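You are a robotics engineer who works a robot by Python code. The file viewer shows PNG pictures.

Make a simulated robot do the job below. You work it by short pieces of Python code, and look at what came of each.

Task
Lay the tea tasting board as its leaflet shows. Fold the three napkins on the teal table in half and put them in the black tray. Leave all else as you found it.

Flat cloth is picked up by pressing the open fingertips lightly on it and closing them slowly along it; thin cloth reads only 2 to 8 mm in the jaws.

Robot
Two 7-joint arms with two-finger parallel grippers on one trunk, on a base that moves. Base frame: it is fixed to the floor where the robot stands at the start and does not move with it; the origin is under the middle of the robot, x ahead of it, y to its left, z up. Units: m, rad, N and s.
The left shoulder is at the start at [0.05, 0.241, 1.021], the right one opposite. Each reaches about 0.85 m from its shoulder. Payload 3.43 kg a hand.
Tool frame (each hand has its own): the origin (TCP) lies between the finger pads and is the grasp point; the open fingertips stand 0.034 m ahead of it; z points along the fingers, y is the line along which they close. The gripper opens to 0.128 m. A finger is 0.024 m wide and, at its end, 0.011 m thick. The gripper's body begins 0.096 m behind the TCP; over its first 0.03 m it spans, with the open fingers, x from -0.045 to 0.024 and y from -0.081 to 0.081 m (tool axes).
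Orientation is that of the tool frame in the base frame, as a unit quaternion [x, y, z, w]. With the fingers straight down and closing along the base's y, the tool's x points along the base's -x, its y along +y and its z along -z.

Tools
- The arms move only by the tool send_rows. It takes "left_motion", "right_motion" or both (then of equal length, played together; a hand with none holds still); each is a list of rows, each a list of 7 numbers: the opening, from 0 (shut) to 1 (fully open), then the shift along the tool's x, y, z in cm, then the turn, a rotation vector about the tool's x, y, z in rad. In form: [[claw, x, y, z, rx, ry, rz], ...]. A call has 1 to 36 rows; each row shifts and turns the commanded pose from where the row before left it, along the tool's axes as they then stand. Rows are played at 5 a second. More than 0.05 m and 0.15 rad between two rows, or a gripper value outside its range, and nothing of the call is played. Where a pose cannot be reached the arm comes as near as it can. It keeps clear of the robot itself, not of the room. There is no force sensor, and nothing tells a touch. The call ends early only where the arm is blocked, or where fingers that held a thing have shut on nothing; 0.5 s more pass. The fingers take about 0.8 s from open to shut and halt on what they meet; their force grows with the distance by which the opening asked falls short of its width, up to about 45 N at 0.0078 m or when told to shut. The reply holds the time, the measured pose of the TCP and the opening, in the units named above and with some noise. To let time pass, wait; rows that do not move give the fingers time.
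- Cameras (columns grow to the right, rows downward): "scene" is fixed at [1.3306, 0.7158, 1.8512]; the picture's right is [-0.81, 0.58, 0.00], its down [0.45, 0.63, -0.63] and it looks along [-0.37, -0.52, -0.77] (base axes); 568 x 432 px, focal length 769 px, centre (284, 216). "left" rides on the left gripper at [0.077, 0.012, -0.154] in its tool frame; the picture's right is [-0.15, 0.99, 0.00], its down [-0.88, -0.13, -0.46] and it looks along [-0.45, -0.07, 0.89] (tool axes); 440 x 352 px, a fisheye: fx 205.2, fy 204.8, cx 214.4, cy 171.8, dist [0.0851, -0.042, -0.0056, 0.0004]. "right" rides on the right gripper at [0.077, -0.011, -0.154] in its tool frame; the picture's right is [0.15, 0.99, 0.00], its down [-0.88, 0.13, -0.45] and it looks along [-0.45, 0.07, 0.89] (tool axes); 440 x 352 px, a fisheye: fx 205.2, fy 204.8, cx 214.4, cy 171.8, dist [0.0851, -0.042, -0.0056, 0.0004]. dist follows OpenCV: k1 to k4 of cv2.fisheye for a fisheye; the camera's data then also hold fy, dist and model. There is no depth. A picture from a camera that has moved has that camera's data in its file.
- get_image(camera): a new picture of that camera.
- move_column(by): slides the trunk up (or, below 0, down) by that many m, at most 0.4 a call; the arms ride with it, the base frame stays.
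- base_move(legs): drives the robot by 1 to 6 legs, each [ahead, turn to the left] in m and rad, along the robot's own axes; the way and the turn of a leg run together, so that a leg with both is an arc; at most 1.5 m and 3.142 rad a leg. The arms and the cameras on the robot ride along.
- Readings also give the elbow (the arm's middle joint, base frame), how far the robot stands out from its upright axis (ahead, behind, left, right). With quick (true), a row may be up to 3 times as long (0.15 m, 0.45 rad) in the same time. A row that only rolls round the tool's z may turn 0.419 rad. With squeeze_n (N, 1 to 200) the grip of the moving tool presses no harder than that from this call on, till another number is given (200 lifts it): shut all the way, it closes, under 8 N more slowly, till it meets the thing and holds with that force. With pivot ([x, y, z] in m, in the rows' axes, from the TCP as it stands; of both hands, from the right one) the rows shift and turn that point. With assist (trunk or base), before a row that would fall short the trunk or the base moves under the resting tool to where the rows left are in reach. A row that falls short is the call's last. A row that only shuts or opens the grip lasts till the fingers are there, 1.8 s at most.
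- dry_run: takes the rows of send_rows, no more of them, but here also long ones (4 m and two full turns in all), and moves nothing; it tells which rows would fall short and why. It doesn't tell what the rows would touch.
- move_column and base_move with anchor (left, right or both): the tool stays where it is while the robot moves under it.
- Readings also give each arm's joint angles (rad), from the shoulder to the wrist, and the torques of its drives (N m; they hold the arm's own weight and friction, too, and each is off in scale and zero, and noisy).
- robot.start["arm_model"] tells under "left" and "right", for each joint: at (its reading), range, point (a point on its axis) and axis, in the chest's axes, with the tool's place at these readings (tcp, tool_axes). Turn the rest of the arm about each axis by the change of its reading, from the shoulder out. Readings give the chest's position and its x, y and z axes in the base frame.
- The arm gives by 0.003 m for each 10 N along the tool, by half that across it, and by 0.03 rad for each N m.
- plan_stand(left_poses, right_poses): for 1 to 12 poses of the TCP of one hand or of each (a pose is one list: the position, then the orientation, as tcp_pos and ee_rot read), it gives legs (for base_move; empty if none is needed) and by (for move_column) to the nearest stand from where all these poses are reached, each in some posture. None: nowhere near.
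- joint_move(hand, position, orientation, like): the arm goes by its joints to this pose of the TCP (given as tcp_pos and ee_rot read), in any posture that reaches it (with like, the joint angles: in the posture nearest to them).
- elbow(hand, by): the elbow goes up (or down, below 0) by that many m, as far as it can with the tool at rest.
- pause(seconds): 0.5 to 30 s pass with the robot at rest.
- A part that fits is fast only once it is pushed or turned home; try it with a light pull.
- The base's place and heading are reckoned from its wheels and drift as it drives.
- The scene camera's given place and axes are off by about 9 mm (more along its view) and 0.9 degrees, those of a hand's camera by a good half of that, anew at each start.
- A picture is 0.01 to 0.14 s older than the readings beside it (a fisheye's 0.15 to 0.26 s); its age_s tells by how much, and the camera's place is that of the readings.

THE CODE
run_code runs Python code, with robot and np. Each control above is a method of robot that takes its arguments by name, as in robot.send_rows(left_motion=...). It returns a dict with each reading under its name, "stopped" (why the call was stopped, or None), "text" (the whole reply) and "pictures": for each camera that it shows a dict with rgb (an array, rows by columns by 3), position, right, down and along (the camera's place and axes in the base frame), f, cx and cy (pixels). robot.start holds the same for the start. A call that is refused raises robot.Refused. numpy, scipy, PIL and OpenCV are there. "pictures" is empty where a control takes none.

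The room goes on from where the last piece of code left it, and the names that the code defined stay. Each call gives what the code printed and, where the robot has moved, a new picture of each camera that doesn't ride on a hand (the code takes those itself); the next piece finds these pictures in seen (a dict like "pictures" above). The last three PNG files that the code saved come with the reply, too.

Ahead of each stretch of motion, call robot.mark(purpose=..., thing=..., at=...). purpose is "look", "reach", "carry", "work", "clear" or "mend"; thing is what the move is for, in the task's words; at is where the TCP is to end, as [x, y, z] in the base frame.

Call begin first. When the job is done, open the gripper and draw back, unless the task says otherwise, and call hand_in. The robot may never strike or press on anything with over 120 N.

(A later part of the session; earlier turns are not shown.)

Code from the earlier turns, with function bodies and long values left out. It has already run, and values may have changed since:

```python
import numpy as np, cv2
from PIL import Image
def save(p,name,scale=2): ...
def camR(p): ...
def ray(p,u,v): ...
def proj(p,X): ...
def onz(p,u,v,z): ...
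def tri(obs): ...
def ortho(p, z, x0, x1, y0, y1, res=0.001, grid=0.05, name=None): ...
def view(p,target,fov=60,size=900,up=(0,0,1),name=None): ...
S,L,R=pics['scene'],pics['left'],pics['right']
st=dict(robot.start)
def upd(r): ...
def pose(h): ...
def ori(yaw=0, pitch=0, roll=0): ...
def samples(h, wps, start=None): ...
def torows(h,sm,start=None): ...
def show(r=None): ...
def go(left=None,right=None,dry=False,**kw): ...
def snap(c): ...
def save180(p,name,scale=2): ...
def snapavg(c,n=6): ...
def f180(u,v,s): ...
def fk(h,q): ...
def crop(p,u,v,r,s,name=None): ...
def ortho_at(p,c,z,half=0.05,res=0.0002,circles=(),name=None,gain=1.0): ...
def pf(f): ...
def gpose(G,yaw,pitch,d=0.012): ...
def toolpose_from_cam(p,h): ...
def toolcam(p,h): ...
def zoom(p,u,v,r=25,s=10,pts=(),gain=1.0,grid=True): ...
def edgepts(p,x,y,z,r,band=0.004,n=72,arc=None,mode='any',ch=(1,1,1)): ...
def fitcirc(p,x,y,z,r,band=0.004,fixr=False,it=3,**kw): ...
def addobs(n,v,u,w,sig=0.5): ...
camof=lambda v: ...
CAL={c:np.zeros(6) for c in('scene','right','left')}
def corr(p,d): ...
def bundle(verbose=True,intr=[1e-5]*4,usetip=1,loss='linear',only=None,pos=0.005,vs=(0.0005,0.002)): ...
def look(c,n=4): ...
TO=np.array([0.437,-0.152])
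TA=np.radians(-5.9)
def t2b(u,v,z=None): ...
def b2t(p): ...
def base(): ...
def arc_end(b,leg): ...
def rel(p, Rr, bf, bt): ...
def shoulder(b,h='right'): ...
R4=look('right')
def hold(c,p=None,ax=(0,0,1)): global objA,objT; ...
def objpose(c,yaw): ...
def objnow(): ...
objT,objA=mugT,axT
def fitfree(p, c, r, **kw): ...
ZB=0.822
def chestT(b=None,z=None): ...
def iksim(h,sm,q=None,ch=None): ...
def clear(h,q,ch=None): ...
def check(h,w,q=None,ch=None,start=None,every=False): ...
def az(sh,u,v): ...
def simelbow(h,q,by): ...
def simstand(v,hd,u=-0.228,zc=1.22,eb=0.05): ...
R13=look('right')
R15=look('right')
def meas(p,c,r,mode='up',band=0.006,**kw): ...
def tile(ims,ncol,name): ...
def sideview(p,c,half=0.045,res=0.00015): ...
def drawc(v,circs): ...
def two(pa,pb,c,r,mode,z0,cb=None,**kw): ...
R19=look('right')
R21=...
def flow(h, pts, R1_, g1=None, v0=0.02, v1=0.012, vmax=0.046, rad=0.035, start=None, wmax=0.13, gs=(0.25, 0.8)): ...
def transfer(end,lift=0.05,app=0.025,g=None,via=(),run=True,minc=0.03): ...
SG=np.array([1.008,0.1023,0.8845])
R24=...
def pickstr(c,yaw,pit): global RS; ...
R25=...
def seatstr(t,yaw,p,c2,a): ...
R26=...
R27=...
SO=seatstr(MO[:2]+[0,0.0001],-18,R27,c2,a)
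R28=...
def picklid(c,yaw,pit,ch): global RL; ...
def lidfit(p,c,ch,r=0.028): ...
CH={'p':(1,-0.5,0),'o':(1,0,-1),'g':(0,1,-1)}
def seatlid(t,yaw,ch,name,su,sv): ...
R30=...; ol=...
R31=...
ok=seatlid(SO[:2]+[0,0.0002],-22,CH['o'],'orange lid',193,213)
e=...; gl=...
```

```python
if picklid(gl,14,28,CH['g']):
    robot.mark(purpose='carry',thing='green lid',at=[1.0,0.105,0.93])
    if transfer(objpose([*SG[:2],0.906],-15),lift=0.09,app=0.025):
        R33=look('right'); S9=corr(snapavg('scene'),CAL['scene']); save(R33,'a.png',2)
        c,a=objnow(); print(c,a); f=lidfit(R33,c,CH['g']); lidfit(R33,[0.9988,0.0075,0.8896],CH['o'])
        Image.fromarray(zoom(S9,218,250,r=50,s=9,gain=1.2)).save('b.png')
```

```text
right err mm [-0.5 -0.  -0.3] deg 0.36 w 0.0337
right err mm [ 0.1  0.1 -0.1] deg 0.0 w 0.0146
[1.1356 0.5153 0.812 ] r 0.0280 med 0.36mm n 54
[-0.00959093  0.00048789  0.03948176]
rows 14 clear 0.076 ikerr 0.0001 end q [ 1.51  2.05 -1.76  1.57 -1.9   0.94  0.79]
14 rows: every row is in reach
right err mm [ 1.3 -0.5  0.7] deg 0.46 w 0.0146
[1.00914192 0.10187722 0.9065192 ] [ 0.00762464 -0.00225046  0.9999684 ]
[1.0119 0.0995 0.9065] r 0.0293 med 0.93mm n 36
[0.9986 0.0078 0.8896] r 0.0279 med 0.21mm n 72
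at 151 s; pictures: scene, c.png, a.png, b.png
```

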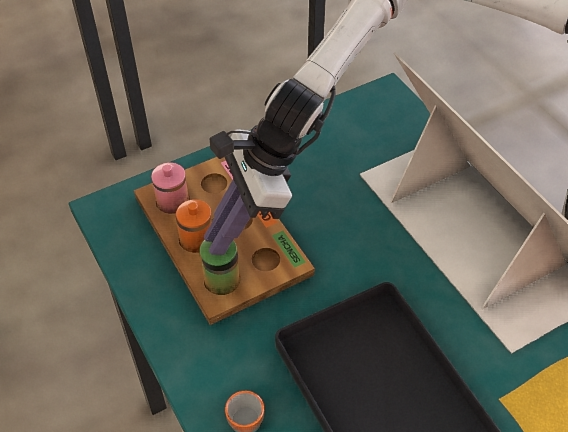

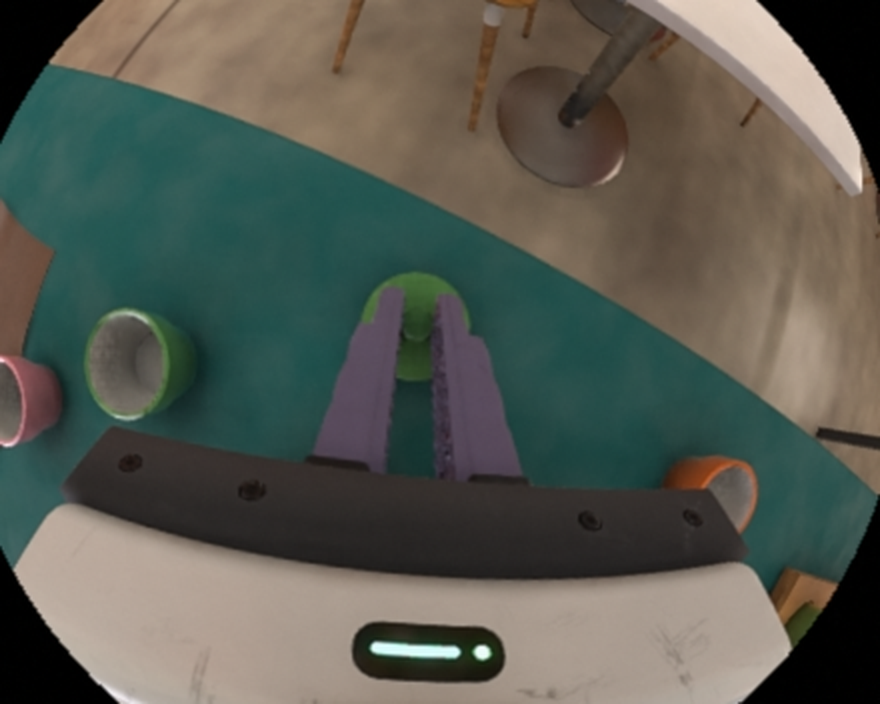

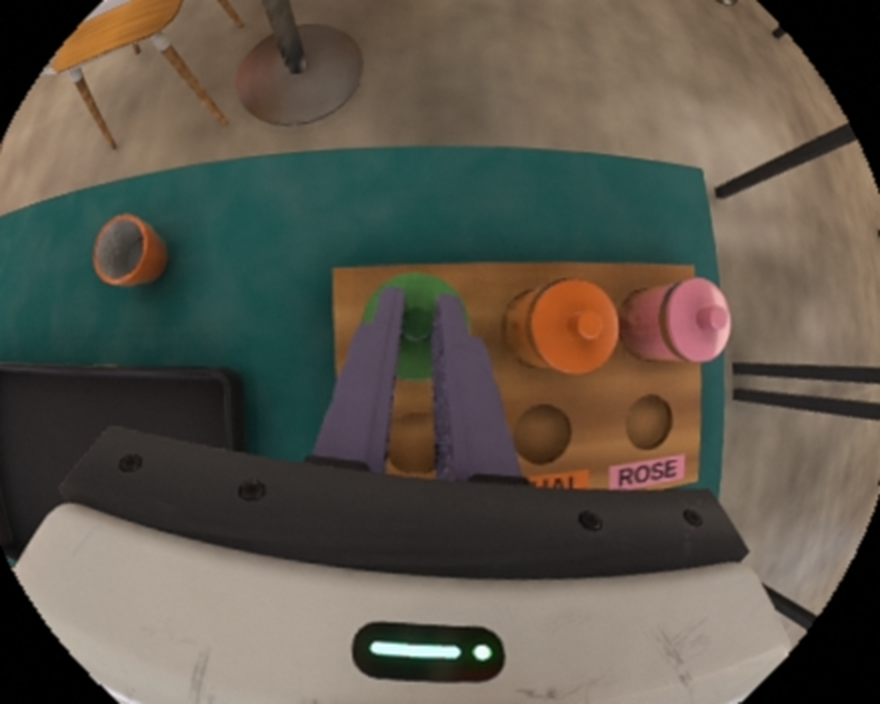

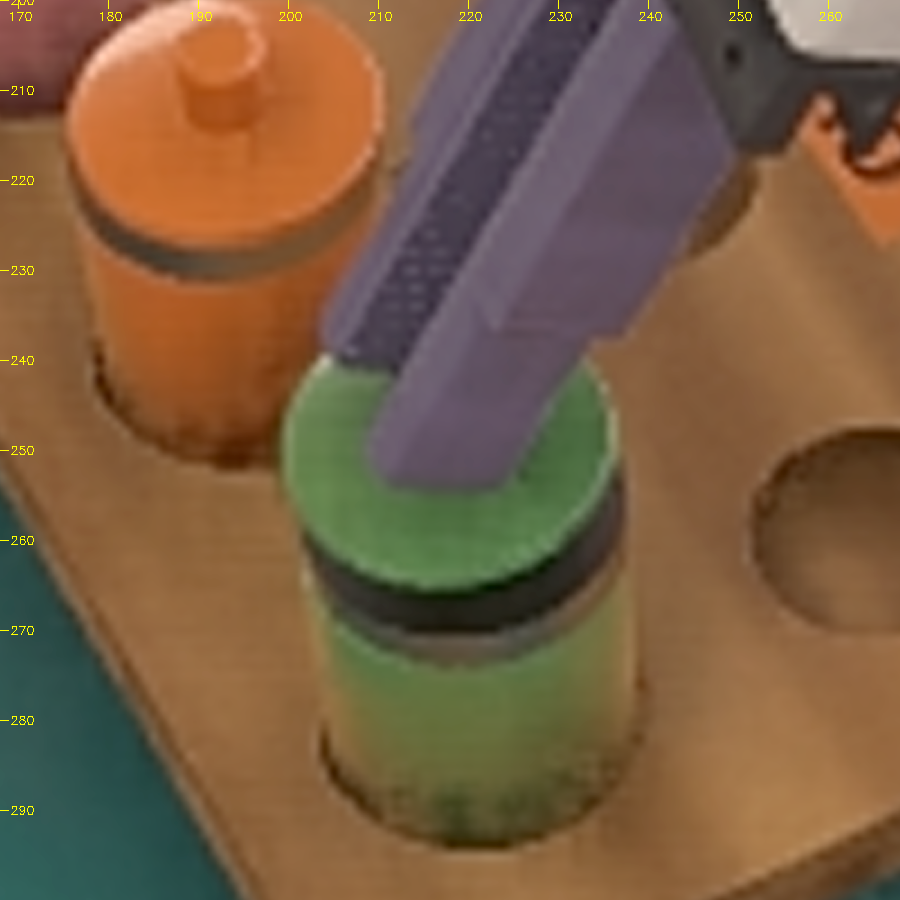

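```python
CH['g']=(-1,1,-0.3); lidfit(R33,c,CH['g'])
ok=seatlid(SG[:2],-15,CH['g'],'green lid',219,255)
for n,c0,ps in [('Fg',[0.9285,0.1093],(R19,R30,R21,R31)),('Fo',[0.9200,0.0147],(R19,R27,R33)),('Fp',[0.9113,-0.0800],(R15,R25,R31,R33))]:
    print(n)
    for p in ps: meas(p,[*c0,ZB],0.0233,band=0.003)
```

```text
[1.0097 0.1024 0.9065] r 0.0277 med 0.28mm n 57
right err mm [0.3 0.5 0.3] deg 0.06 w 0.0146
[1.00802443 0.10244552 0.88992421] [-0.00228729  0.00051182  0.99999725]
[1.0085 0.1031 0.8899] r 0.0277 med 0.34mm n 56
right err mm [-0.3 -0.2 -1.1] deg 0.11 w 0.0316
[1.0087 0.1034 0.8899] r 0.0275 med 0.37mm n 49
Fg
[0.9301 0.1093 0.822 ] r 0.0233 med 0.09mm n 72
[0.9302 0.109  0.822 ] r 0.0234 med 0.11mm n 63
[0.9291 0.1096 0.822 ] r 0.0231 med 0.21mm n 51
[0.9299 0.1098 0.822 ] r 0.0231 med 0.25mm n 59
Fo
[0.9215 0.0146 0.822 ] r 0.0234 med 0.12mm n 72
[0.9208 0.0149 0.822 ] r 0.0233 med 0.11mm n 72
[0.9205 0.0145 0.822 ] r 0.0234 med 0.17mm n 72
Fp
[ 0.9124 -0.0799  0.822 ] r 0.0233 med 0.18mm n 70
[ 0.9122 -0.0796  0.822 ] r 0.0233 med 0.18mm n 72
[ 0.9125 -0.08    0.822 ] r 0.0233 med 0.18mm n 72
[ 0.912  -0.0803  0.822 ] r 0.0233 med 0.14mm n 72
at 154 s; pictures: scene, b.png
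```

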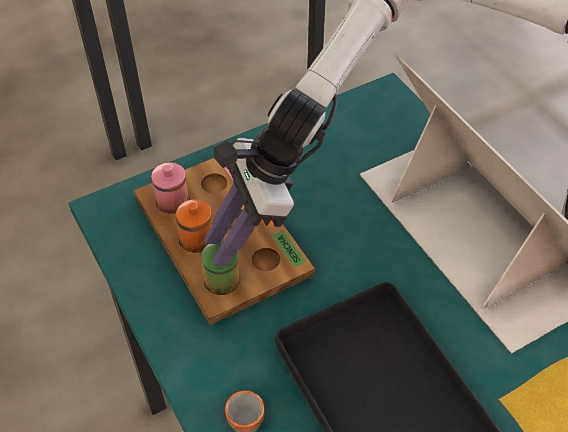

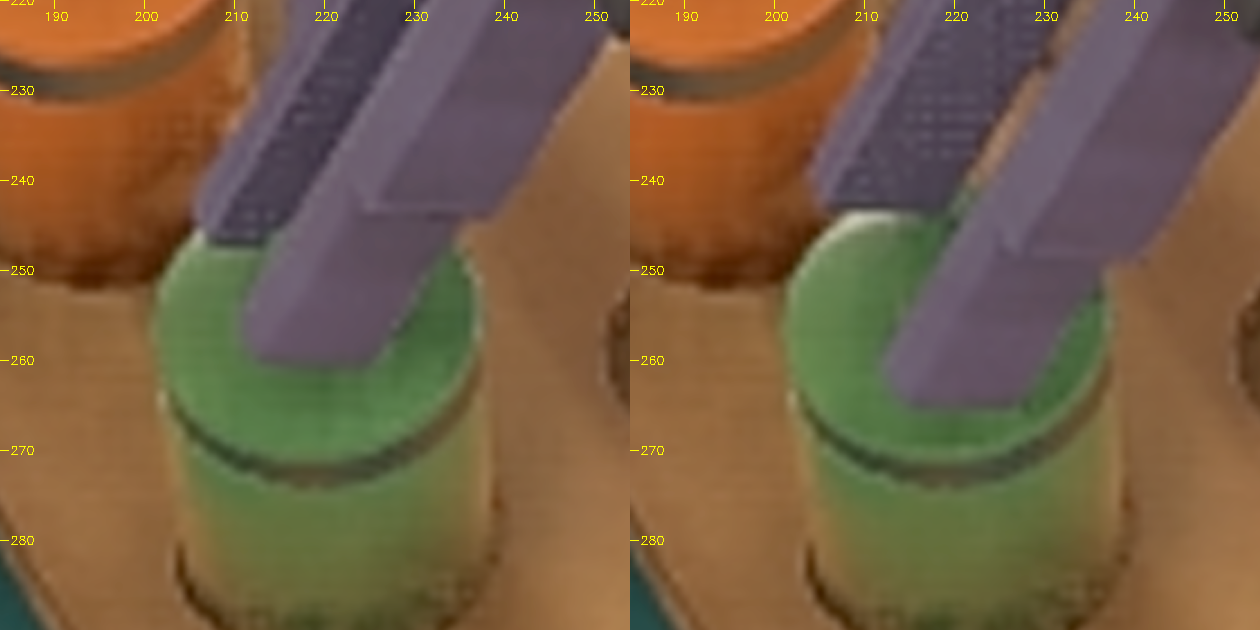

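```python
F={'g':np.array([0.9297,0.1094]),'o':np.array([0.9208,0.0147]),'p':np.array([0.9122,-0.0799])}
CH['g']=(-1,2,-1)
ZC=0.844
def cupfit(p,c,k,r=0.0271):
    # inner edge of the coloured rim against the white inside
    f=fitcirc(p,*c,0.024,band=0.003,mode='up',ch={'o':(1,0,-1),'p':(1,-1,0),'g':(-0.5,1,-0.5)}[k]); pf(f); return f
oc=cupfit(R28,[1.104,0.3155,ZC],'o')['c']
robot.mark(purpose='reach',thing='orange cup',at=[1.095,0.315,0.86])
if transfer(gpose([oc[0],oc[1],0.885],-2,22,d=0.022),lift=0.045,app=0.035,g=0.62):
    R34=look('right'); save(R34,'a.png',2); f=cupfit(R34,oc,'o'); oc=f['c']
    Image.fromarray(ortho_at(R34,oc,ZC,half=0.04,circles=[(*oc,f['r']),(*oc,0.0271)])).save('b.png')
```

```text
[1.1037 0.3159 0.844 ] r 0.0235 med 0.10mm n 72
rows 9 clear 0.098 ikerr 0.0001 end q [ 1.44  1.41 -1.76  1.13 -1.71  0.97  0.71]
9 rows: every row is in reach
right err mm [-0.1 -0.3 -0.7] deg 0.26 w 0.0798
[1.1037 0.3161 0.844 ] r 0.0234 med 0.11mm n 72
at 157 s; pictures: scene, a.png, b.png
```

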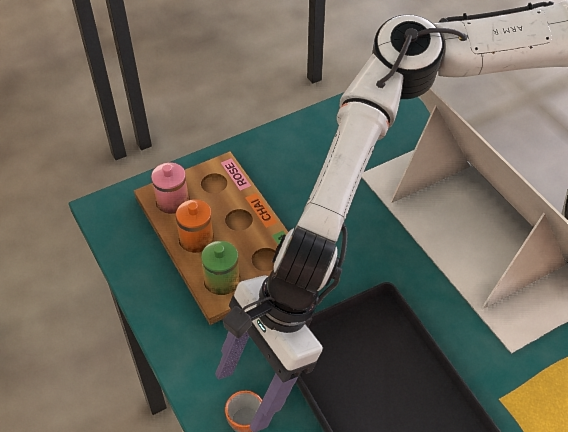

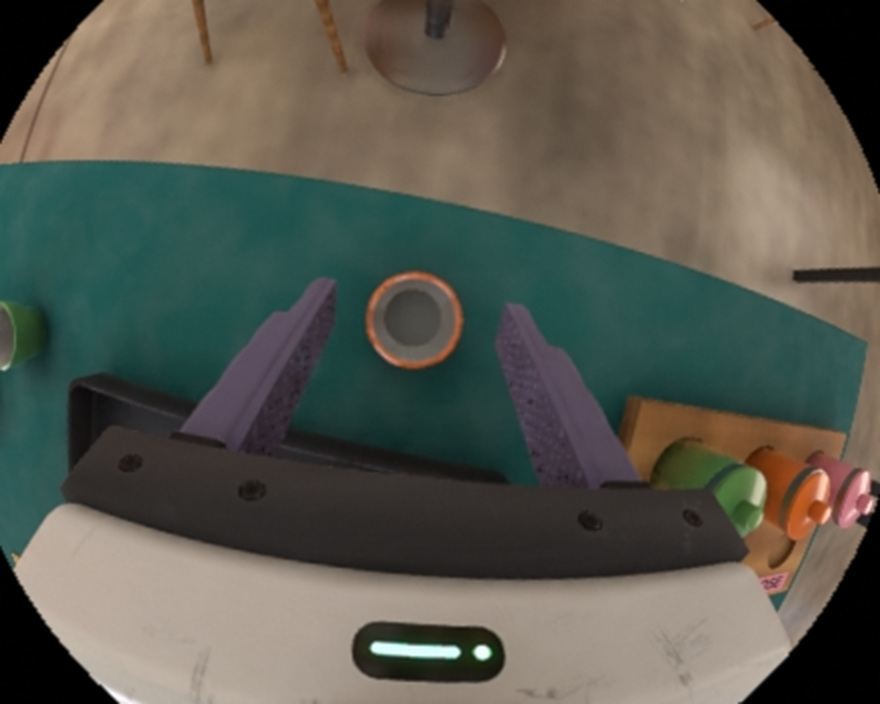

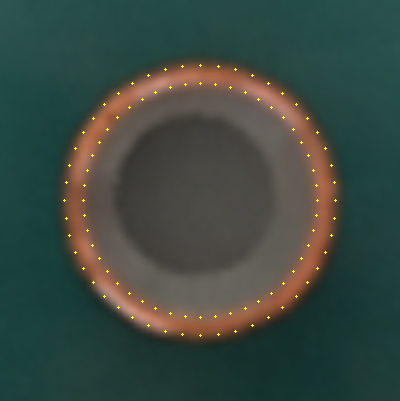

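```python
def pickcup(c,yaw,pit,k):
    global RC,cupP
    G=np.array([c[0],c[1],0.840])
    go(right=[dict(**gpose(G,yaw,pit,d=0.022),v=0.015)]); go(right=[dict(g=0.0)],squeeze_n=15)
    p=look('right'); f=cupfit(p,c,k); hold(f['c'],p); RC=f['r']; print(objT); cupP=p
    b=fitcirc(p,*f['c'][:2],0.805,0.0185,band=0.003,mode='up'); print('bottom',end=' '); pf(b)
    return 0.049<st['right_grip_width']<0.057
def cupcheck(k,su,sv):
    p=look('right'); c,a=objnow(); print(c,a); f=cupfit(p,c,k); o=p['position']; top=o+(f['c']-o)*RC/f['r']; print('top',top)
    b=fitcirc(p,*top[:2],top[2]-0.039,0.0185,band=0.003,mode='up'); print('bottom',end=' '); pf(b)
    Sa=corr(snapavg('scene'),CAL['scene']); Image.fromarray(zoom(Sa,su,sv,r=45,s=9,gain=1.2)).save('b.png'); save(p,'a.png',2)
    return p,top,b['c']
if pickcup(oc,-2,22,'o'):
    robot.mark(purpose='carry',thing='orange cup',at=[0.915,0.017,0.87])
    if transfer(objpose([*F['o'],0.876],-15),lift=0.07,via=[objpose([0.915,0.19,0.925],-10)['p']],app=0.045):
        p,top,bot=cupcheck('o',238,205)
```

```text
right err mm [0.9 0.8 1.4] deg 0.42 w 0.0798
right err mm [-0.1 -0.1  0.2] deg 0.2 w 0.0534
[1.1034 0.3173 0.844 ] r 0.0237 med 0.20mm n 72
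[ 0.00006782 -0.00014027  0.01938524]
bottom [1.1033 0.3173 0.805 ] r 0.0188 med 0.10mm n 72
rows 13 clear 0.070 ikerr 0.0001 end q [ 1.58  2.28 -1.92  1.54 -1.75  0.87  0.48]
13 rows: every row is in reach
right err mm [-0.6  0.6  1.1] deg 0.28 w 0.0534
[0.92004763 0.01540313 0.87660992] [-0.00065179  0.00293835  0.99999547]
[0.9202 0.0155 0.8766] r 0.0237 med 0.23mm n 72
top [0.92017904 0.01548168 0.87648539]
bottom [0.9201 0.0155 0.8375] r 0.0188 med 0.12mm n 72
at 165 s; pictures: scene, b.png, a.png
```

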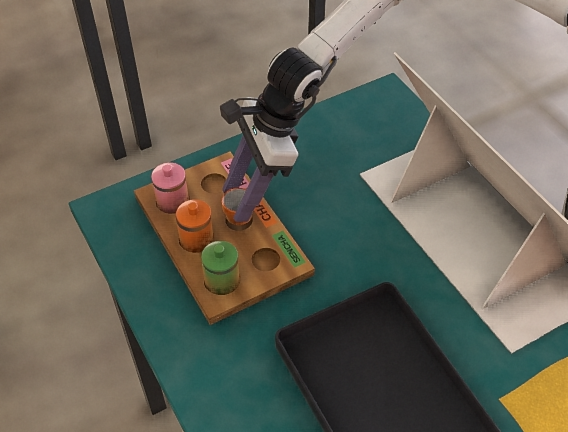

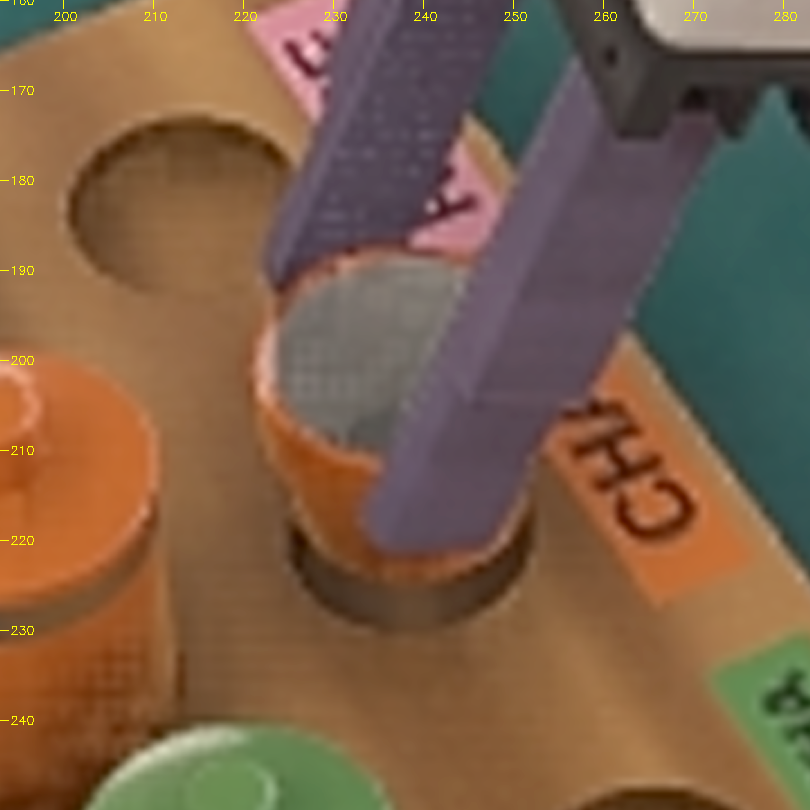

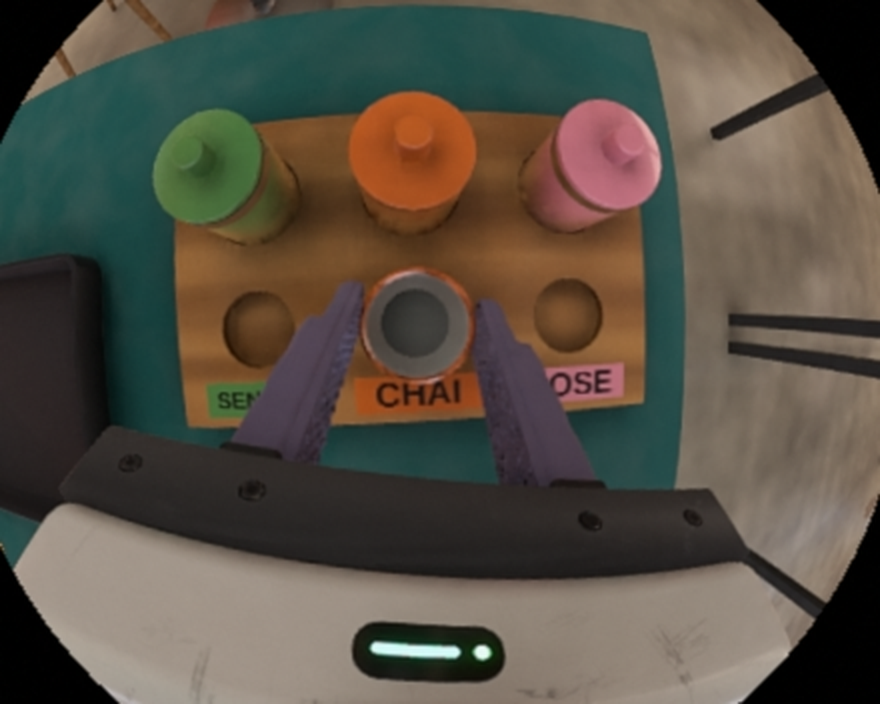

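```python
ZS=0.858
def seatcup(k,yaw,name,p,top,bot):
    ax=(top-bot)/np.linalg.norm(top-bot); print('axis',ax)
    if np.hypot(*ax[:2])>0.08: return False
    hold(top,p,ax if np.hypot(*ax[:2])>0.015 else objnow()[1]); t=F[k]
    go(right=[dict(**objpose([*t,0.869],yaw),v=0.005),dict(**objpose([*t,ZS],yaw),v=0.004)])
    p=look('right'); c,a=objnow(); f=cupfit(p,c,k); o=p['position']; top=o+(f['c']-o)*RC/f['r']; print(c,top)
    ok=abs(c[2]-ZS)<0.002 and np.linalg.norm(top-c)<0.003
    if ok:
        robot.mark(purpose='clear',thing=name,at=[t[0]-0.01,t[1],0.93])
        go(right=[dict(g=0.54)]); p=look('right'); f=cupfit(p,c,k); o=p['position']; print('seated',o+(f['c']-o)*RC/f['r'])
    return ok
if seatcup('o',-15,'orange cup',p,top,bot):
    pc=cupfit(R26,[1.003,0.733,ZC],'p')['c']
    robot.mark(purpose='reach',thing='pink cup',at=[0.995,0.727,0.86])
    if transfer(gpose([pc[0],pc[1],0.885],36,28,d=0.022),lift=0.065,app=0.03,g=0.62):
        R35=look('right'); save(R35,'a.png',2); f=cupfit(R35,pc,'p'); pc=f['c']; show()
        check('right',[gpose([pc[0],pc[1],0.84],36,28,d=0.022)])
```

```text
axis [0.00269402 0.00014421 0.99999636]
right err mm [-0.3 -0.2  0.4] deg 0.28 w 0.0534
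[0.9203 0.0146 0.8584] r 0.0237 med 0.20mm n 71
[0.92057368 0.0144438  0.85838685] [0.92027103 0.01460029 0.85805288]
right err mm [-0.3 -0.7 -0.3] deg 0.63 w 0.0693
[0.9206 0.0148 0.8584] r 0.0235 med 0.19mm n 72
seated [0.92050585 0.01477748 0.85692503]
[1.0041 0.7324 0.844 ] r 0.0233 med 0.10mm n 72
rows 20 clear 0.075 ikerr 0.0001 end q [ 1.43  0.69 -1.7   1.02 -1.87  0.93  0.7 ]
20 rows: every row is in reach
right err mm [ 0.5 -0.  -1.1] deg 0.03 w 0.0798
[1.004  0.7324 0.844 ] r 0.0233 med 0.10mm n 72
left [0.2938 0.8631 1.1887] z [-0.001  0.002 -1.   ] y [-0.759  0.651  0.002] w 0.128 q [2.522, 0.995, -1.965, 2.066, 2.199, -1.719, 1.021] elb [0.0, 0.893, 1.369]
right [0.9961 0.7258 0.9035] z [ 0.381  0.277 -0.882] y [ 0.59  -0.807  0.001] w 0.0798 q [1.424, 0.686, -1.696, 1.014, -1.871, 0.927, 0.702] elb [0.779, 0.398, 1.184]
t 173.7 stopped None base [0.2651, 0.4493, 0.859] chest [0.2642, 0.4482, 1.2234] out [0.73, 0.28, 0.56, 0.48]
rows 2 maxerr 0.0001 min clear {'up': 0.067, 'fore': 0.101, 'wrist': 0.261, 'hand': 0.314} end q [ 1.35  0.64 -1.71  0.93 -1.88  0.84  0.69] elbow [0.773 0.409 1.163] min j4 0.93
at 174 s; pictures: scene, a.png
```

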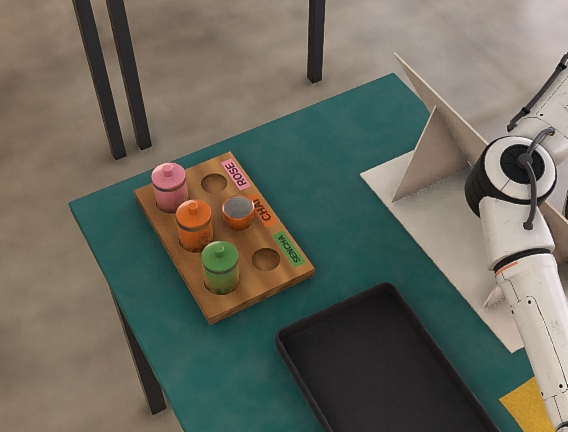

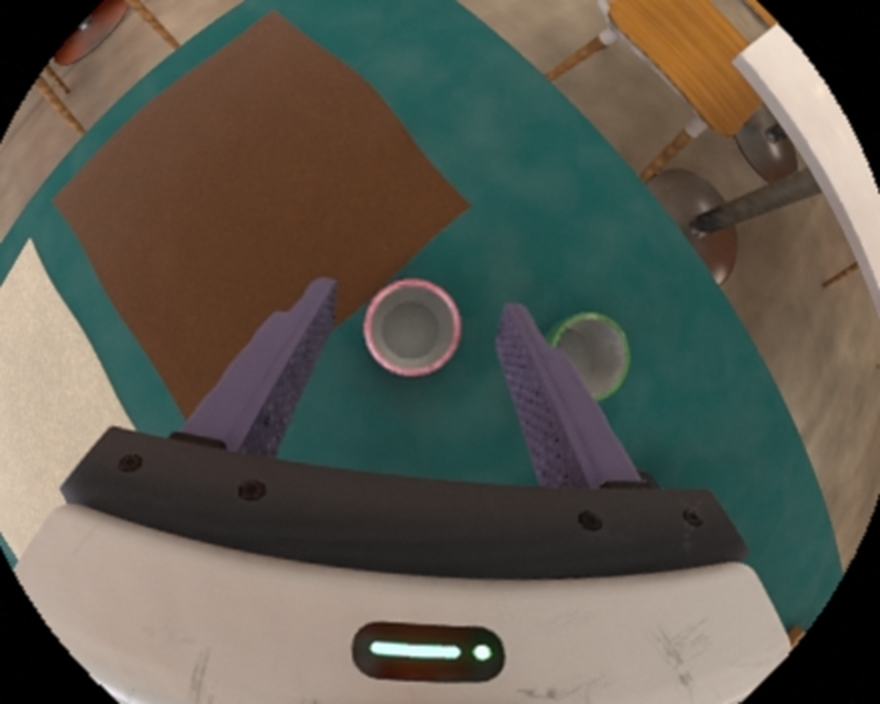

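```python
if pickcup(pc,36,28,'p'):
    robot.mark(purpose='carry',thing='pink cup',at=[0.905,-0.075,0.87])
    if transfer(objpose([*F['p'],0.877],-22),lift=0.075,via=[objpose([0.915,0.19,0.935],-10)['p']],app=0.055):
        p,top,bot=cupcheck('p',214,170); show()
```

```text
right err mm [ 0.1  0.1 -0. ] deg 0.19 w 0.0798
right err mm [0.  0.1 0.1] deg 0.0 w 0.0526
[1.0039 0.7323 0.844 ] r 0.0235 med 0.11mm n 72
[0.00150264 0.00004707 0.01837685]
bottom [1.004  0.7324 0.805 ] r 0.0188 med 0.13mm n 72
rows 22 clear 0.061 ikerr 0.0001 end q [ 1.62  2.34 -1.97  1.36 -1.71  0.74  0.36]
22 rows: every row is in reach
right err mm [-3.5  0.7  2.3] deg 0.67 w 0.0526
[ 0.90868837 -0.07895016  0.87951004] [0.00210939 0.00756914 0.99996913]
[ 0.9094 -0.0788  0.8795] r 0.0236 med 0.20mm n 72
top [ 0.90939489 -0.07873611  0.880412  ]
bottom [ 0.9096 -0.0792  0.8414] r 0.0187 med 0.11mm n 72
left [0.2939 0.863  1.1887] z [-0.001  0.002 -1.   ] y [-0.759  0.651  0.002] w 0.128 q [2.529, 0.993, -1.97, 2.065, 2.203, -1.717, 1.018] elb [0.0, 0.893, 1.369]
right [ 0.8995 -0.075   0.895 ] z [ 0.434 -0.186 -0.882] y [-0.378 -0.926  0.009] w 0.0526 q [1.63, 2.363, -1.951, 1.391, -1.752, 0.766, 0.387] elb [0.518, 0.02, 1.203]
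t 183.0 stopped None base [0.2651, 0.4493, 0.859] chest [0.2642, 0.4482, 1.2224] out [0.38, 0.28, 0.56, 0.86]
at 183 s; pictures: scene, b.png, a.png
```

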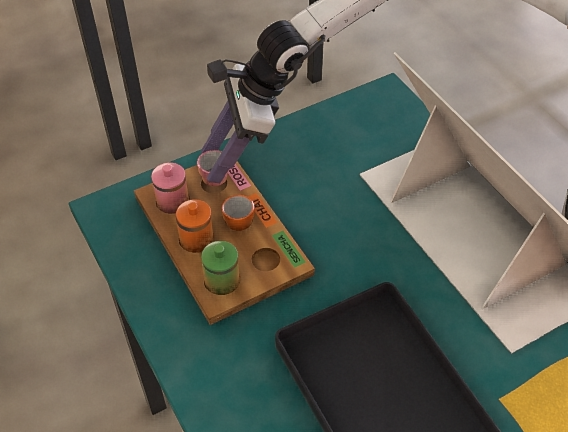

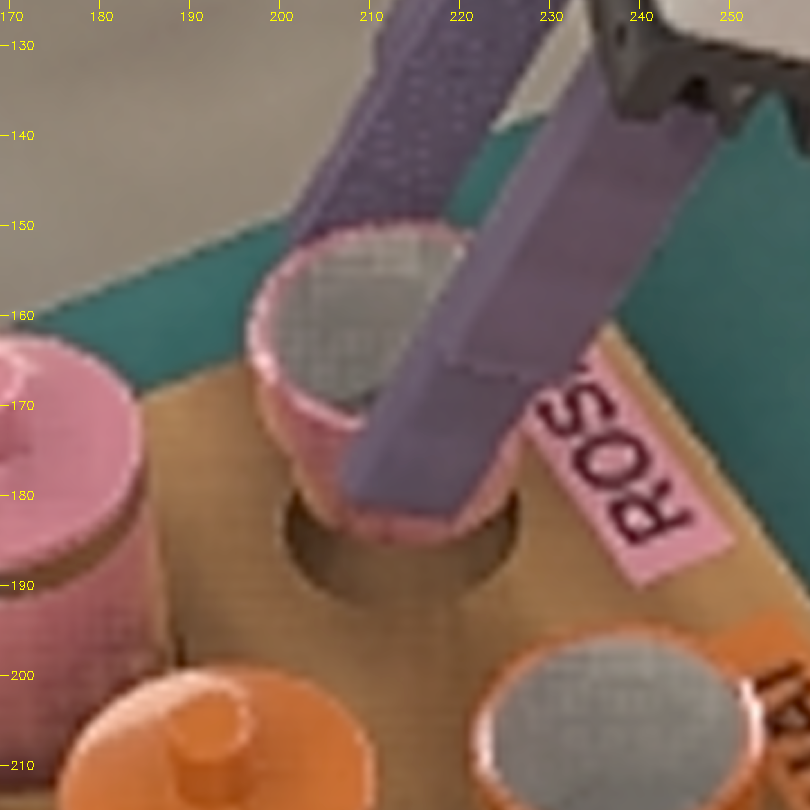

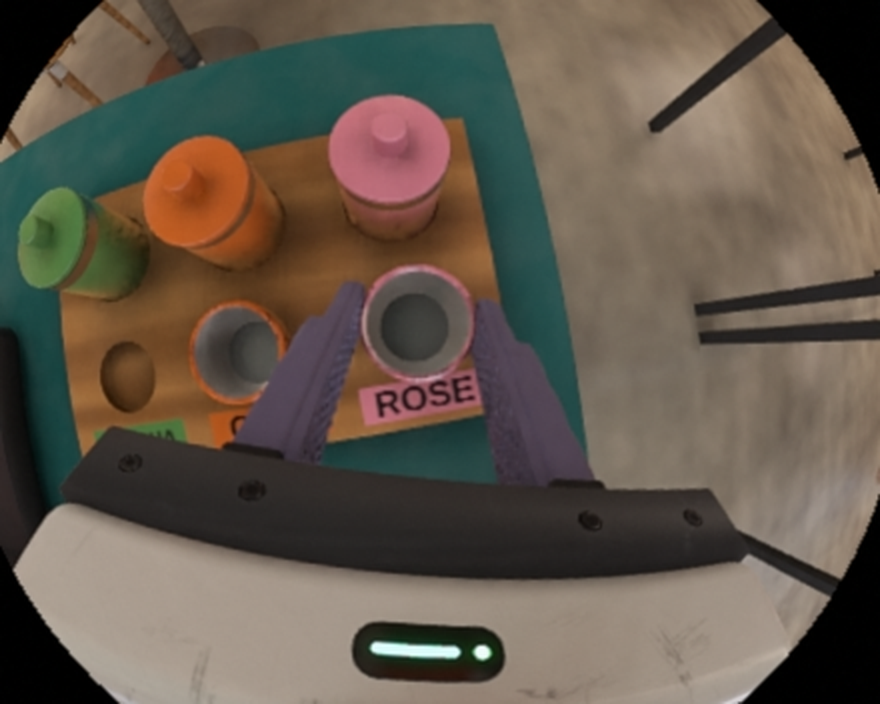

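```python
top=cupfit(p,objnow()[0],'p')['c']; bot=top-objnow()[1]*0.039
if seatcup('p',-22,'pink cup',p,top,bot):
    gc=cupfit(R35,[1.0645,0.6436,ZC],'g')['c']
    robot.mark(purpose='reach',thing='green cup',at=[1.055,0.64,0.86])
    if transfer(gpose([gc[0],gc[1],0.885],27,28,d=0.022),lift=0.065,via=[gpose([0.905,0.20,0.925],0,28,d=0.022)['p']],app=0.03,g=0.62):
        R36=look('right'); save(R36,'a.png',2); f=cupfit(R36,gc,'g'); gc=f['c']; show()
        check('right',[gpose([gc[0],gc[1],0.84],27,28,d=0.022)])
```

```text
[ 0.9094 -0.0788  0.8795] r 0.0236 med 0.20mm n 72
axis [0.00210939 0.00756914 0.99996913]
right err mm [ 0.2 -0.   0.2] deg 0.45 w 0.0526
[ 0.9124 -0.0796  0.8582] r 0.0235 med 0.19mm n 72
[ 0.91243013 -0.07975691  0.85820811] [ 0.91243257 -0.07962972  0.8584965 ]
right err mm [ 0.  -0.1 -1.3] deg 0.0 w 0.0696
[ 0.9125 -0.0795  0.8582] r 0.0235 med 0.11mm n 72
seated [ 0.91249053 -0.07945559  0.85848104]
[1.0652 0.6424 0.844 ] r 0.0235 med 0.20mm n 65
rows 20 clear 0.060 ikerr 0.0001 end q [ 1.46  0.83 -1.78  1.   -1.79  0.89  0.69]
20 rows: every row is in reach
right err mm [ 0.7  0.4 -0. ] deg 0.33 w 0.0787
[1.0655 0.6423 0.844 ] r 0.0236 med 0.20mm n 72
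left [0.2938 0.8631 1.1887] z [-0.001  0.002 -1.   ] y [-0.759  0.651  0.002] w 0.128 q [2.531, 0.991, -1.969, 2.059, 2.206, -1.723, 1.018] elb [0.0, 0.892, 1.368]
right [1.0567 0.6376 0.9046] z [ 0.421  0.209 -0.883] y [ 0.456 -0.89   0.006] w 0.0787 q [1.456, 0.836, -1.756, 0.997, -1.805, 0.901, 0.688] elb [0.787, 0.353, 1.191]
t 191.4 stopped None base [0.2651, 0.4493, 0.859] chest [0.2642, 0.4482, 1.2204] out [0.7, 0.28, 0.56, 0.53]
rows 2 maxerr 0.0000 min clear {'up': 0.073, 'fore': 0.117, 'wrist': 0.265, 'hand': 0.318} end q [ 1.37  0.79 -1.76  0.91 -1.8   0.81  0.68] elbow [0.783 0.364 1.17 ] min j4 0.91
at 191 s; pictures: scene, a.png
```

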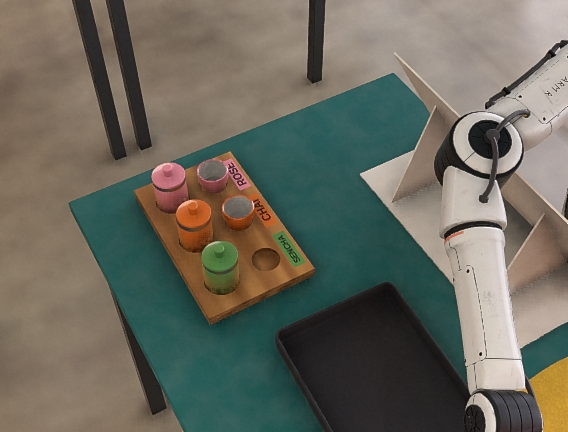

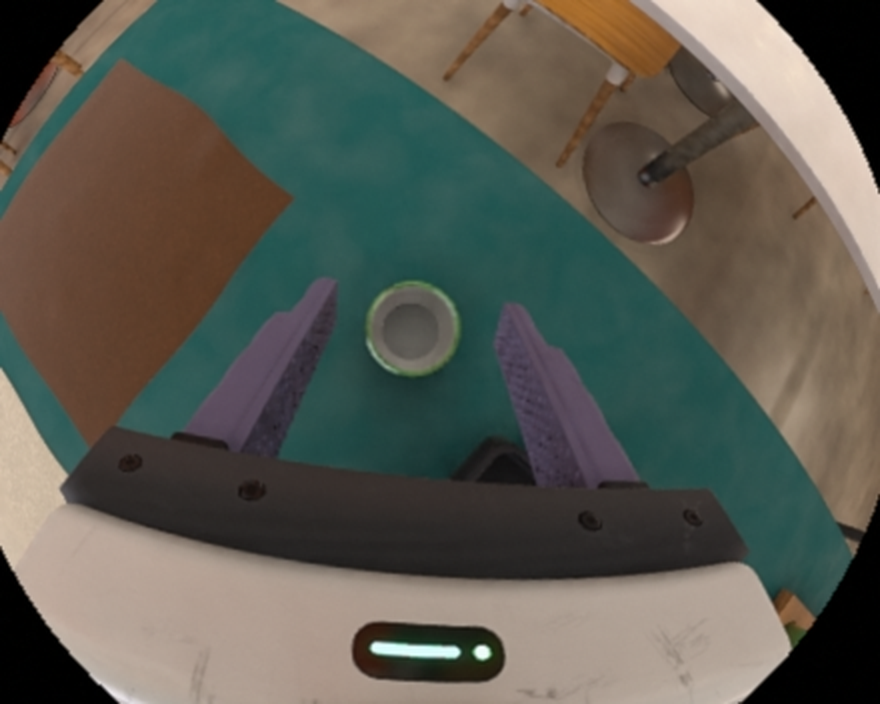

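```python
if pickcup(gc,27,28,'g'):
    robot.mark(purpose='carry',thing='green cup',at=[0.92,0.112,0.87])
    if transfer(objpose([*F['g'],0.877],-15),lift=0.075,via=[objpose([0.935,0.25,0.92],-5)['p']],app=0.04):
        p,top,bot=cupcheck('g',266,245); show()
```

```text
right err mm [-0.   0.   0.2] deg 0.42 w 0.0787
right err mm [-0.6  0.3  0.2] deg 0.19 w 0.0528
[1.0652 0.6427 0.844 ] r 0.0237 med 0.25mm n 71
[0.00206268 0.00018399 0.01895092]
bottom [1.0651 0.6426 0.805 ] r 0.0188 med 0.11mm n 72
rows 16 clear 0.067 ikerr 0.0001 end q [ 1.54  2.23 -1.95  1.84 -2.1   0.85  0.98]
16 rows: every row is in reach
right err mm [-1.5  0.2 -1.4] deg 0.29 w 0.0528
[0.9283237  0.10998038 0.87592354] [-0.00316326 -0.0031762   0.99998995]
[0.9286 0.1104 0.8759] r 0.0236 med 0.16mm n 72
top [0.928633   0.11034866 0.87545742]
bottom [0.9287 0.1104 0.8365] r 0.0188 med 0.12mm n 72
left [0.2939 0.863  1.1887] z [-0.001  0.002 -1.   ] y [-0.759  0.651  0.002] w 0.128 q [2.529, 0.993, -1.972, 2.065, 2.201, -1.717, 1.018] elb [-0.0, 0.893, 1.369]
right [0.918  0.1128 0.8917] z [ 0.455 -0.114 -0.883] y [-0.261 -0.965 -0.01 ] w 0.0528 q [1.55, 2.231, -1.965, 1.843, -2.107, 0.846, 0.99] elb [0.558, 0.028, 1.219]
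t 199.6 stopped None base [0.2651, 0.4493, 0.859] chest [0.2643, 0.4482, 1.2226] out [0.38, 0.28, 0.56, 0.75]
at 200 s; pictures: scene, b.png, a.png
```

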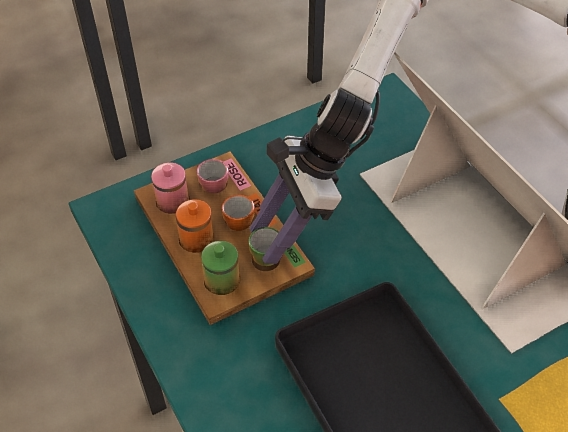

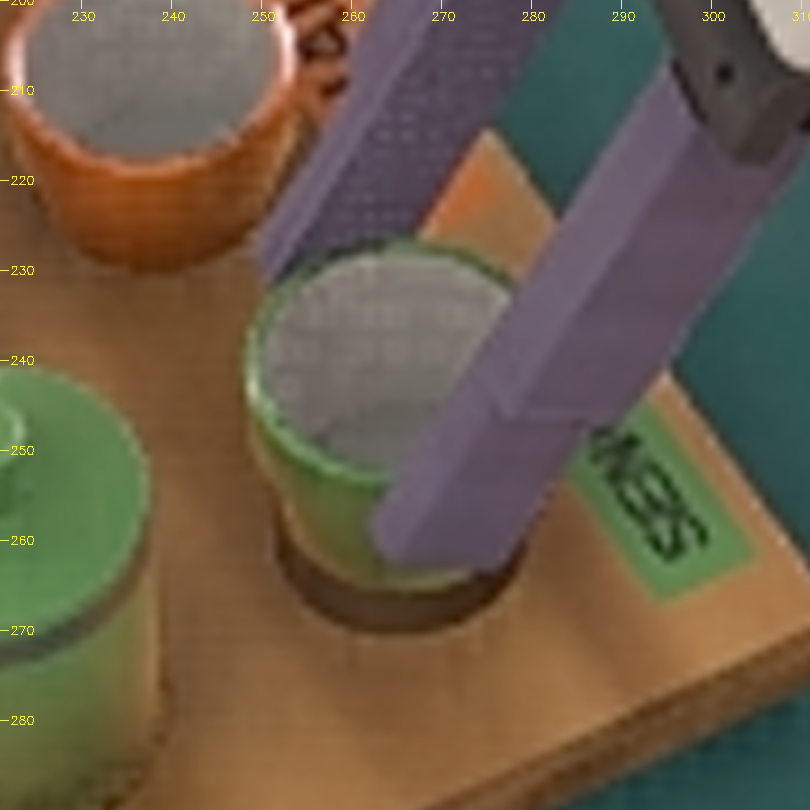

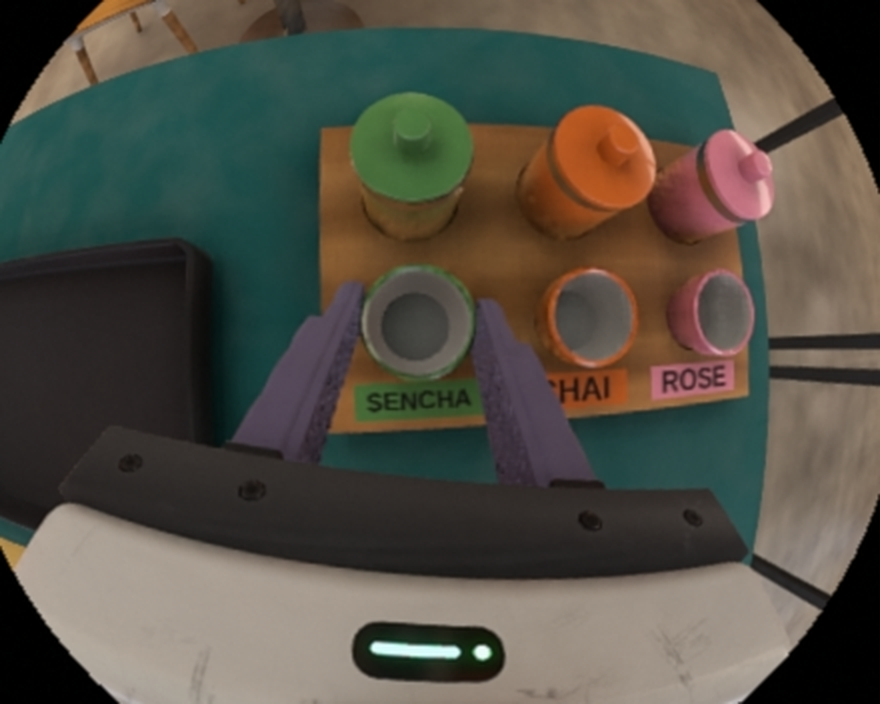

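```python
ok=seatcup('g',-15,'green cup',p,top,bot)
def ortho_t(p,z,u0,u1,v0,v1,res=0.001,grid=0.05,gain=1.0):
    us=np.arange(u1,u0,-res); vs=np.arange(v1,v0,-res); U,V=np.meshgrid(us,vs,indexing='ij')
    X=TO[0]+U*np.cos(TA)-V*np.sin(TA); Y=TO[1]+U*np.sin(TA)+V*np.cos(TA)
    uv=proj(p,np.stack([X,Y,np.full_like(X,z)],-1)).astype(np.float32)
    im=cv2.remap(p['rgb'].astype(np.uint8),uv[...,0],uv[...,1],cv2.INTER_CUBIC)
    im=np.ascontiguousarray(np.clip(255*(im/255.)**(1/gain),0,255).astype(np.uint8))
    if grid:
        for x in np.arange(np.ceil(u0/grid)*grid,u1,grid):
            r=int(round((u1-x)/res)); cv2.putText(im,'%.2f'%x,(2,r+4),0,0.4,(255,0,255),1)
            for y in np.arange(np.ceil(v0/grid)*grid,v1,grid): cv2.drawMarker(im,(int(round((v1-y)/res)),r),(255,0,255),cv2.MARKER_CROSS,5,1)
        for y in np.arange(np.ceil(v0/grid)*grid,v1,grid): cv2.putText(im,'%.2f'%y,(int(round((v1-y)/res))-15,12),0,0.4,(255,0,255),1)
    return im
tile([ortho_t(q,0.825,0.28,0.62,0.36,0.84,res=0.0008,gain=1.8) for q in (R4,R21,R26,R30)],2,'a.png')
Image.fromarray(ortho_t(R13,0.801,-0.03,0.72,0.6,1.3,res=0.0008)).save('b.png')
Lc=corr(L,CAL['left']); Image.fromarray(ortho_t(Lc,0.801,-0.05,0.45,0.5,1.3,res=0.0008)).save('c.png')
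```

```text
axis [-0.00247086 -0.00039768  0.99999687]
right err mm [0.3 0.  0.9] deg 0.36 w 0.0528
[0.9298 0.1092 0.859 ] r 0.0236 med 0.18mm n 72
[0.92982099 0.10912652 0.85900347] [0.92980262 0.10921215 0.85839931]
right err mm [0.  0.1 0. ] deg 0.0 w 0.0688
[0.9295 0.1088 0.859 ] r 0.0235 med 0.18mm n 72
seated [0.92959671 0.10867932 0.8572095 ]
at 203 s; pictures: scene, a.png, b.png, c.png
```

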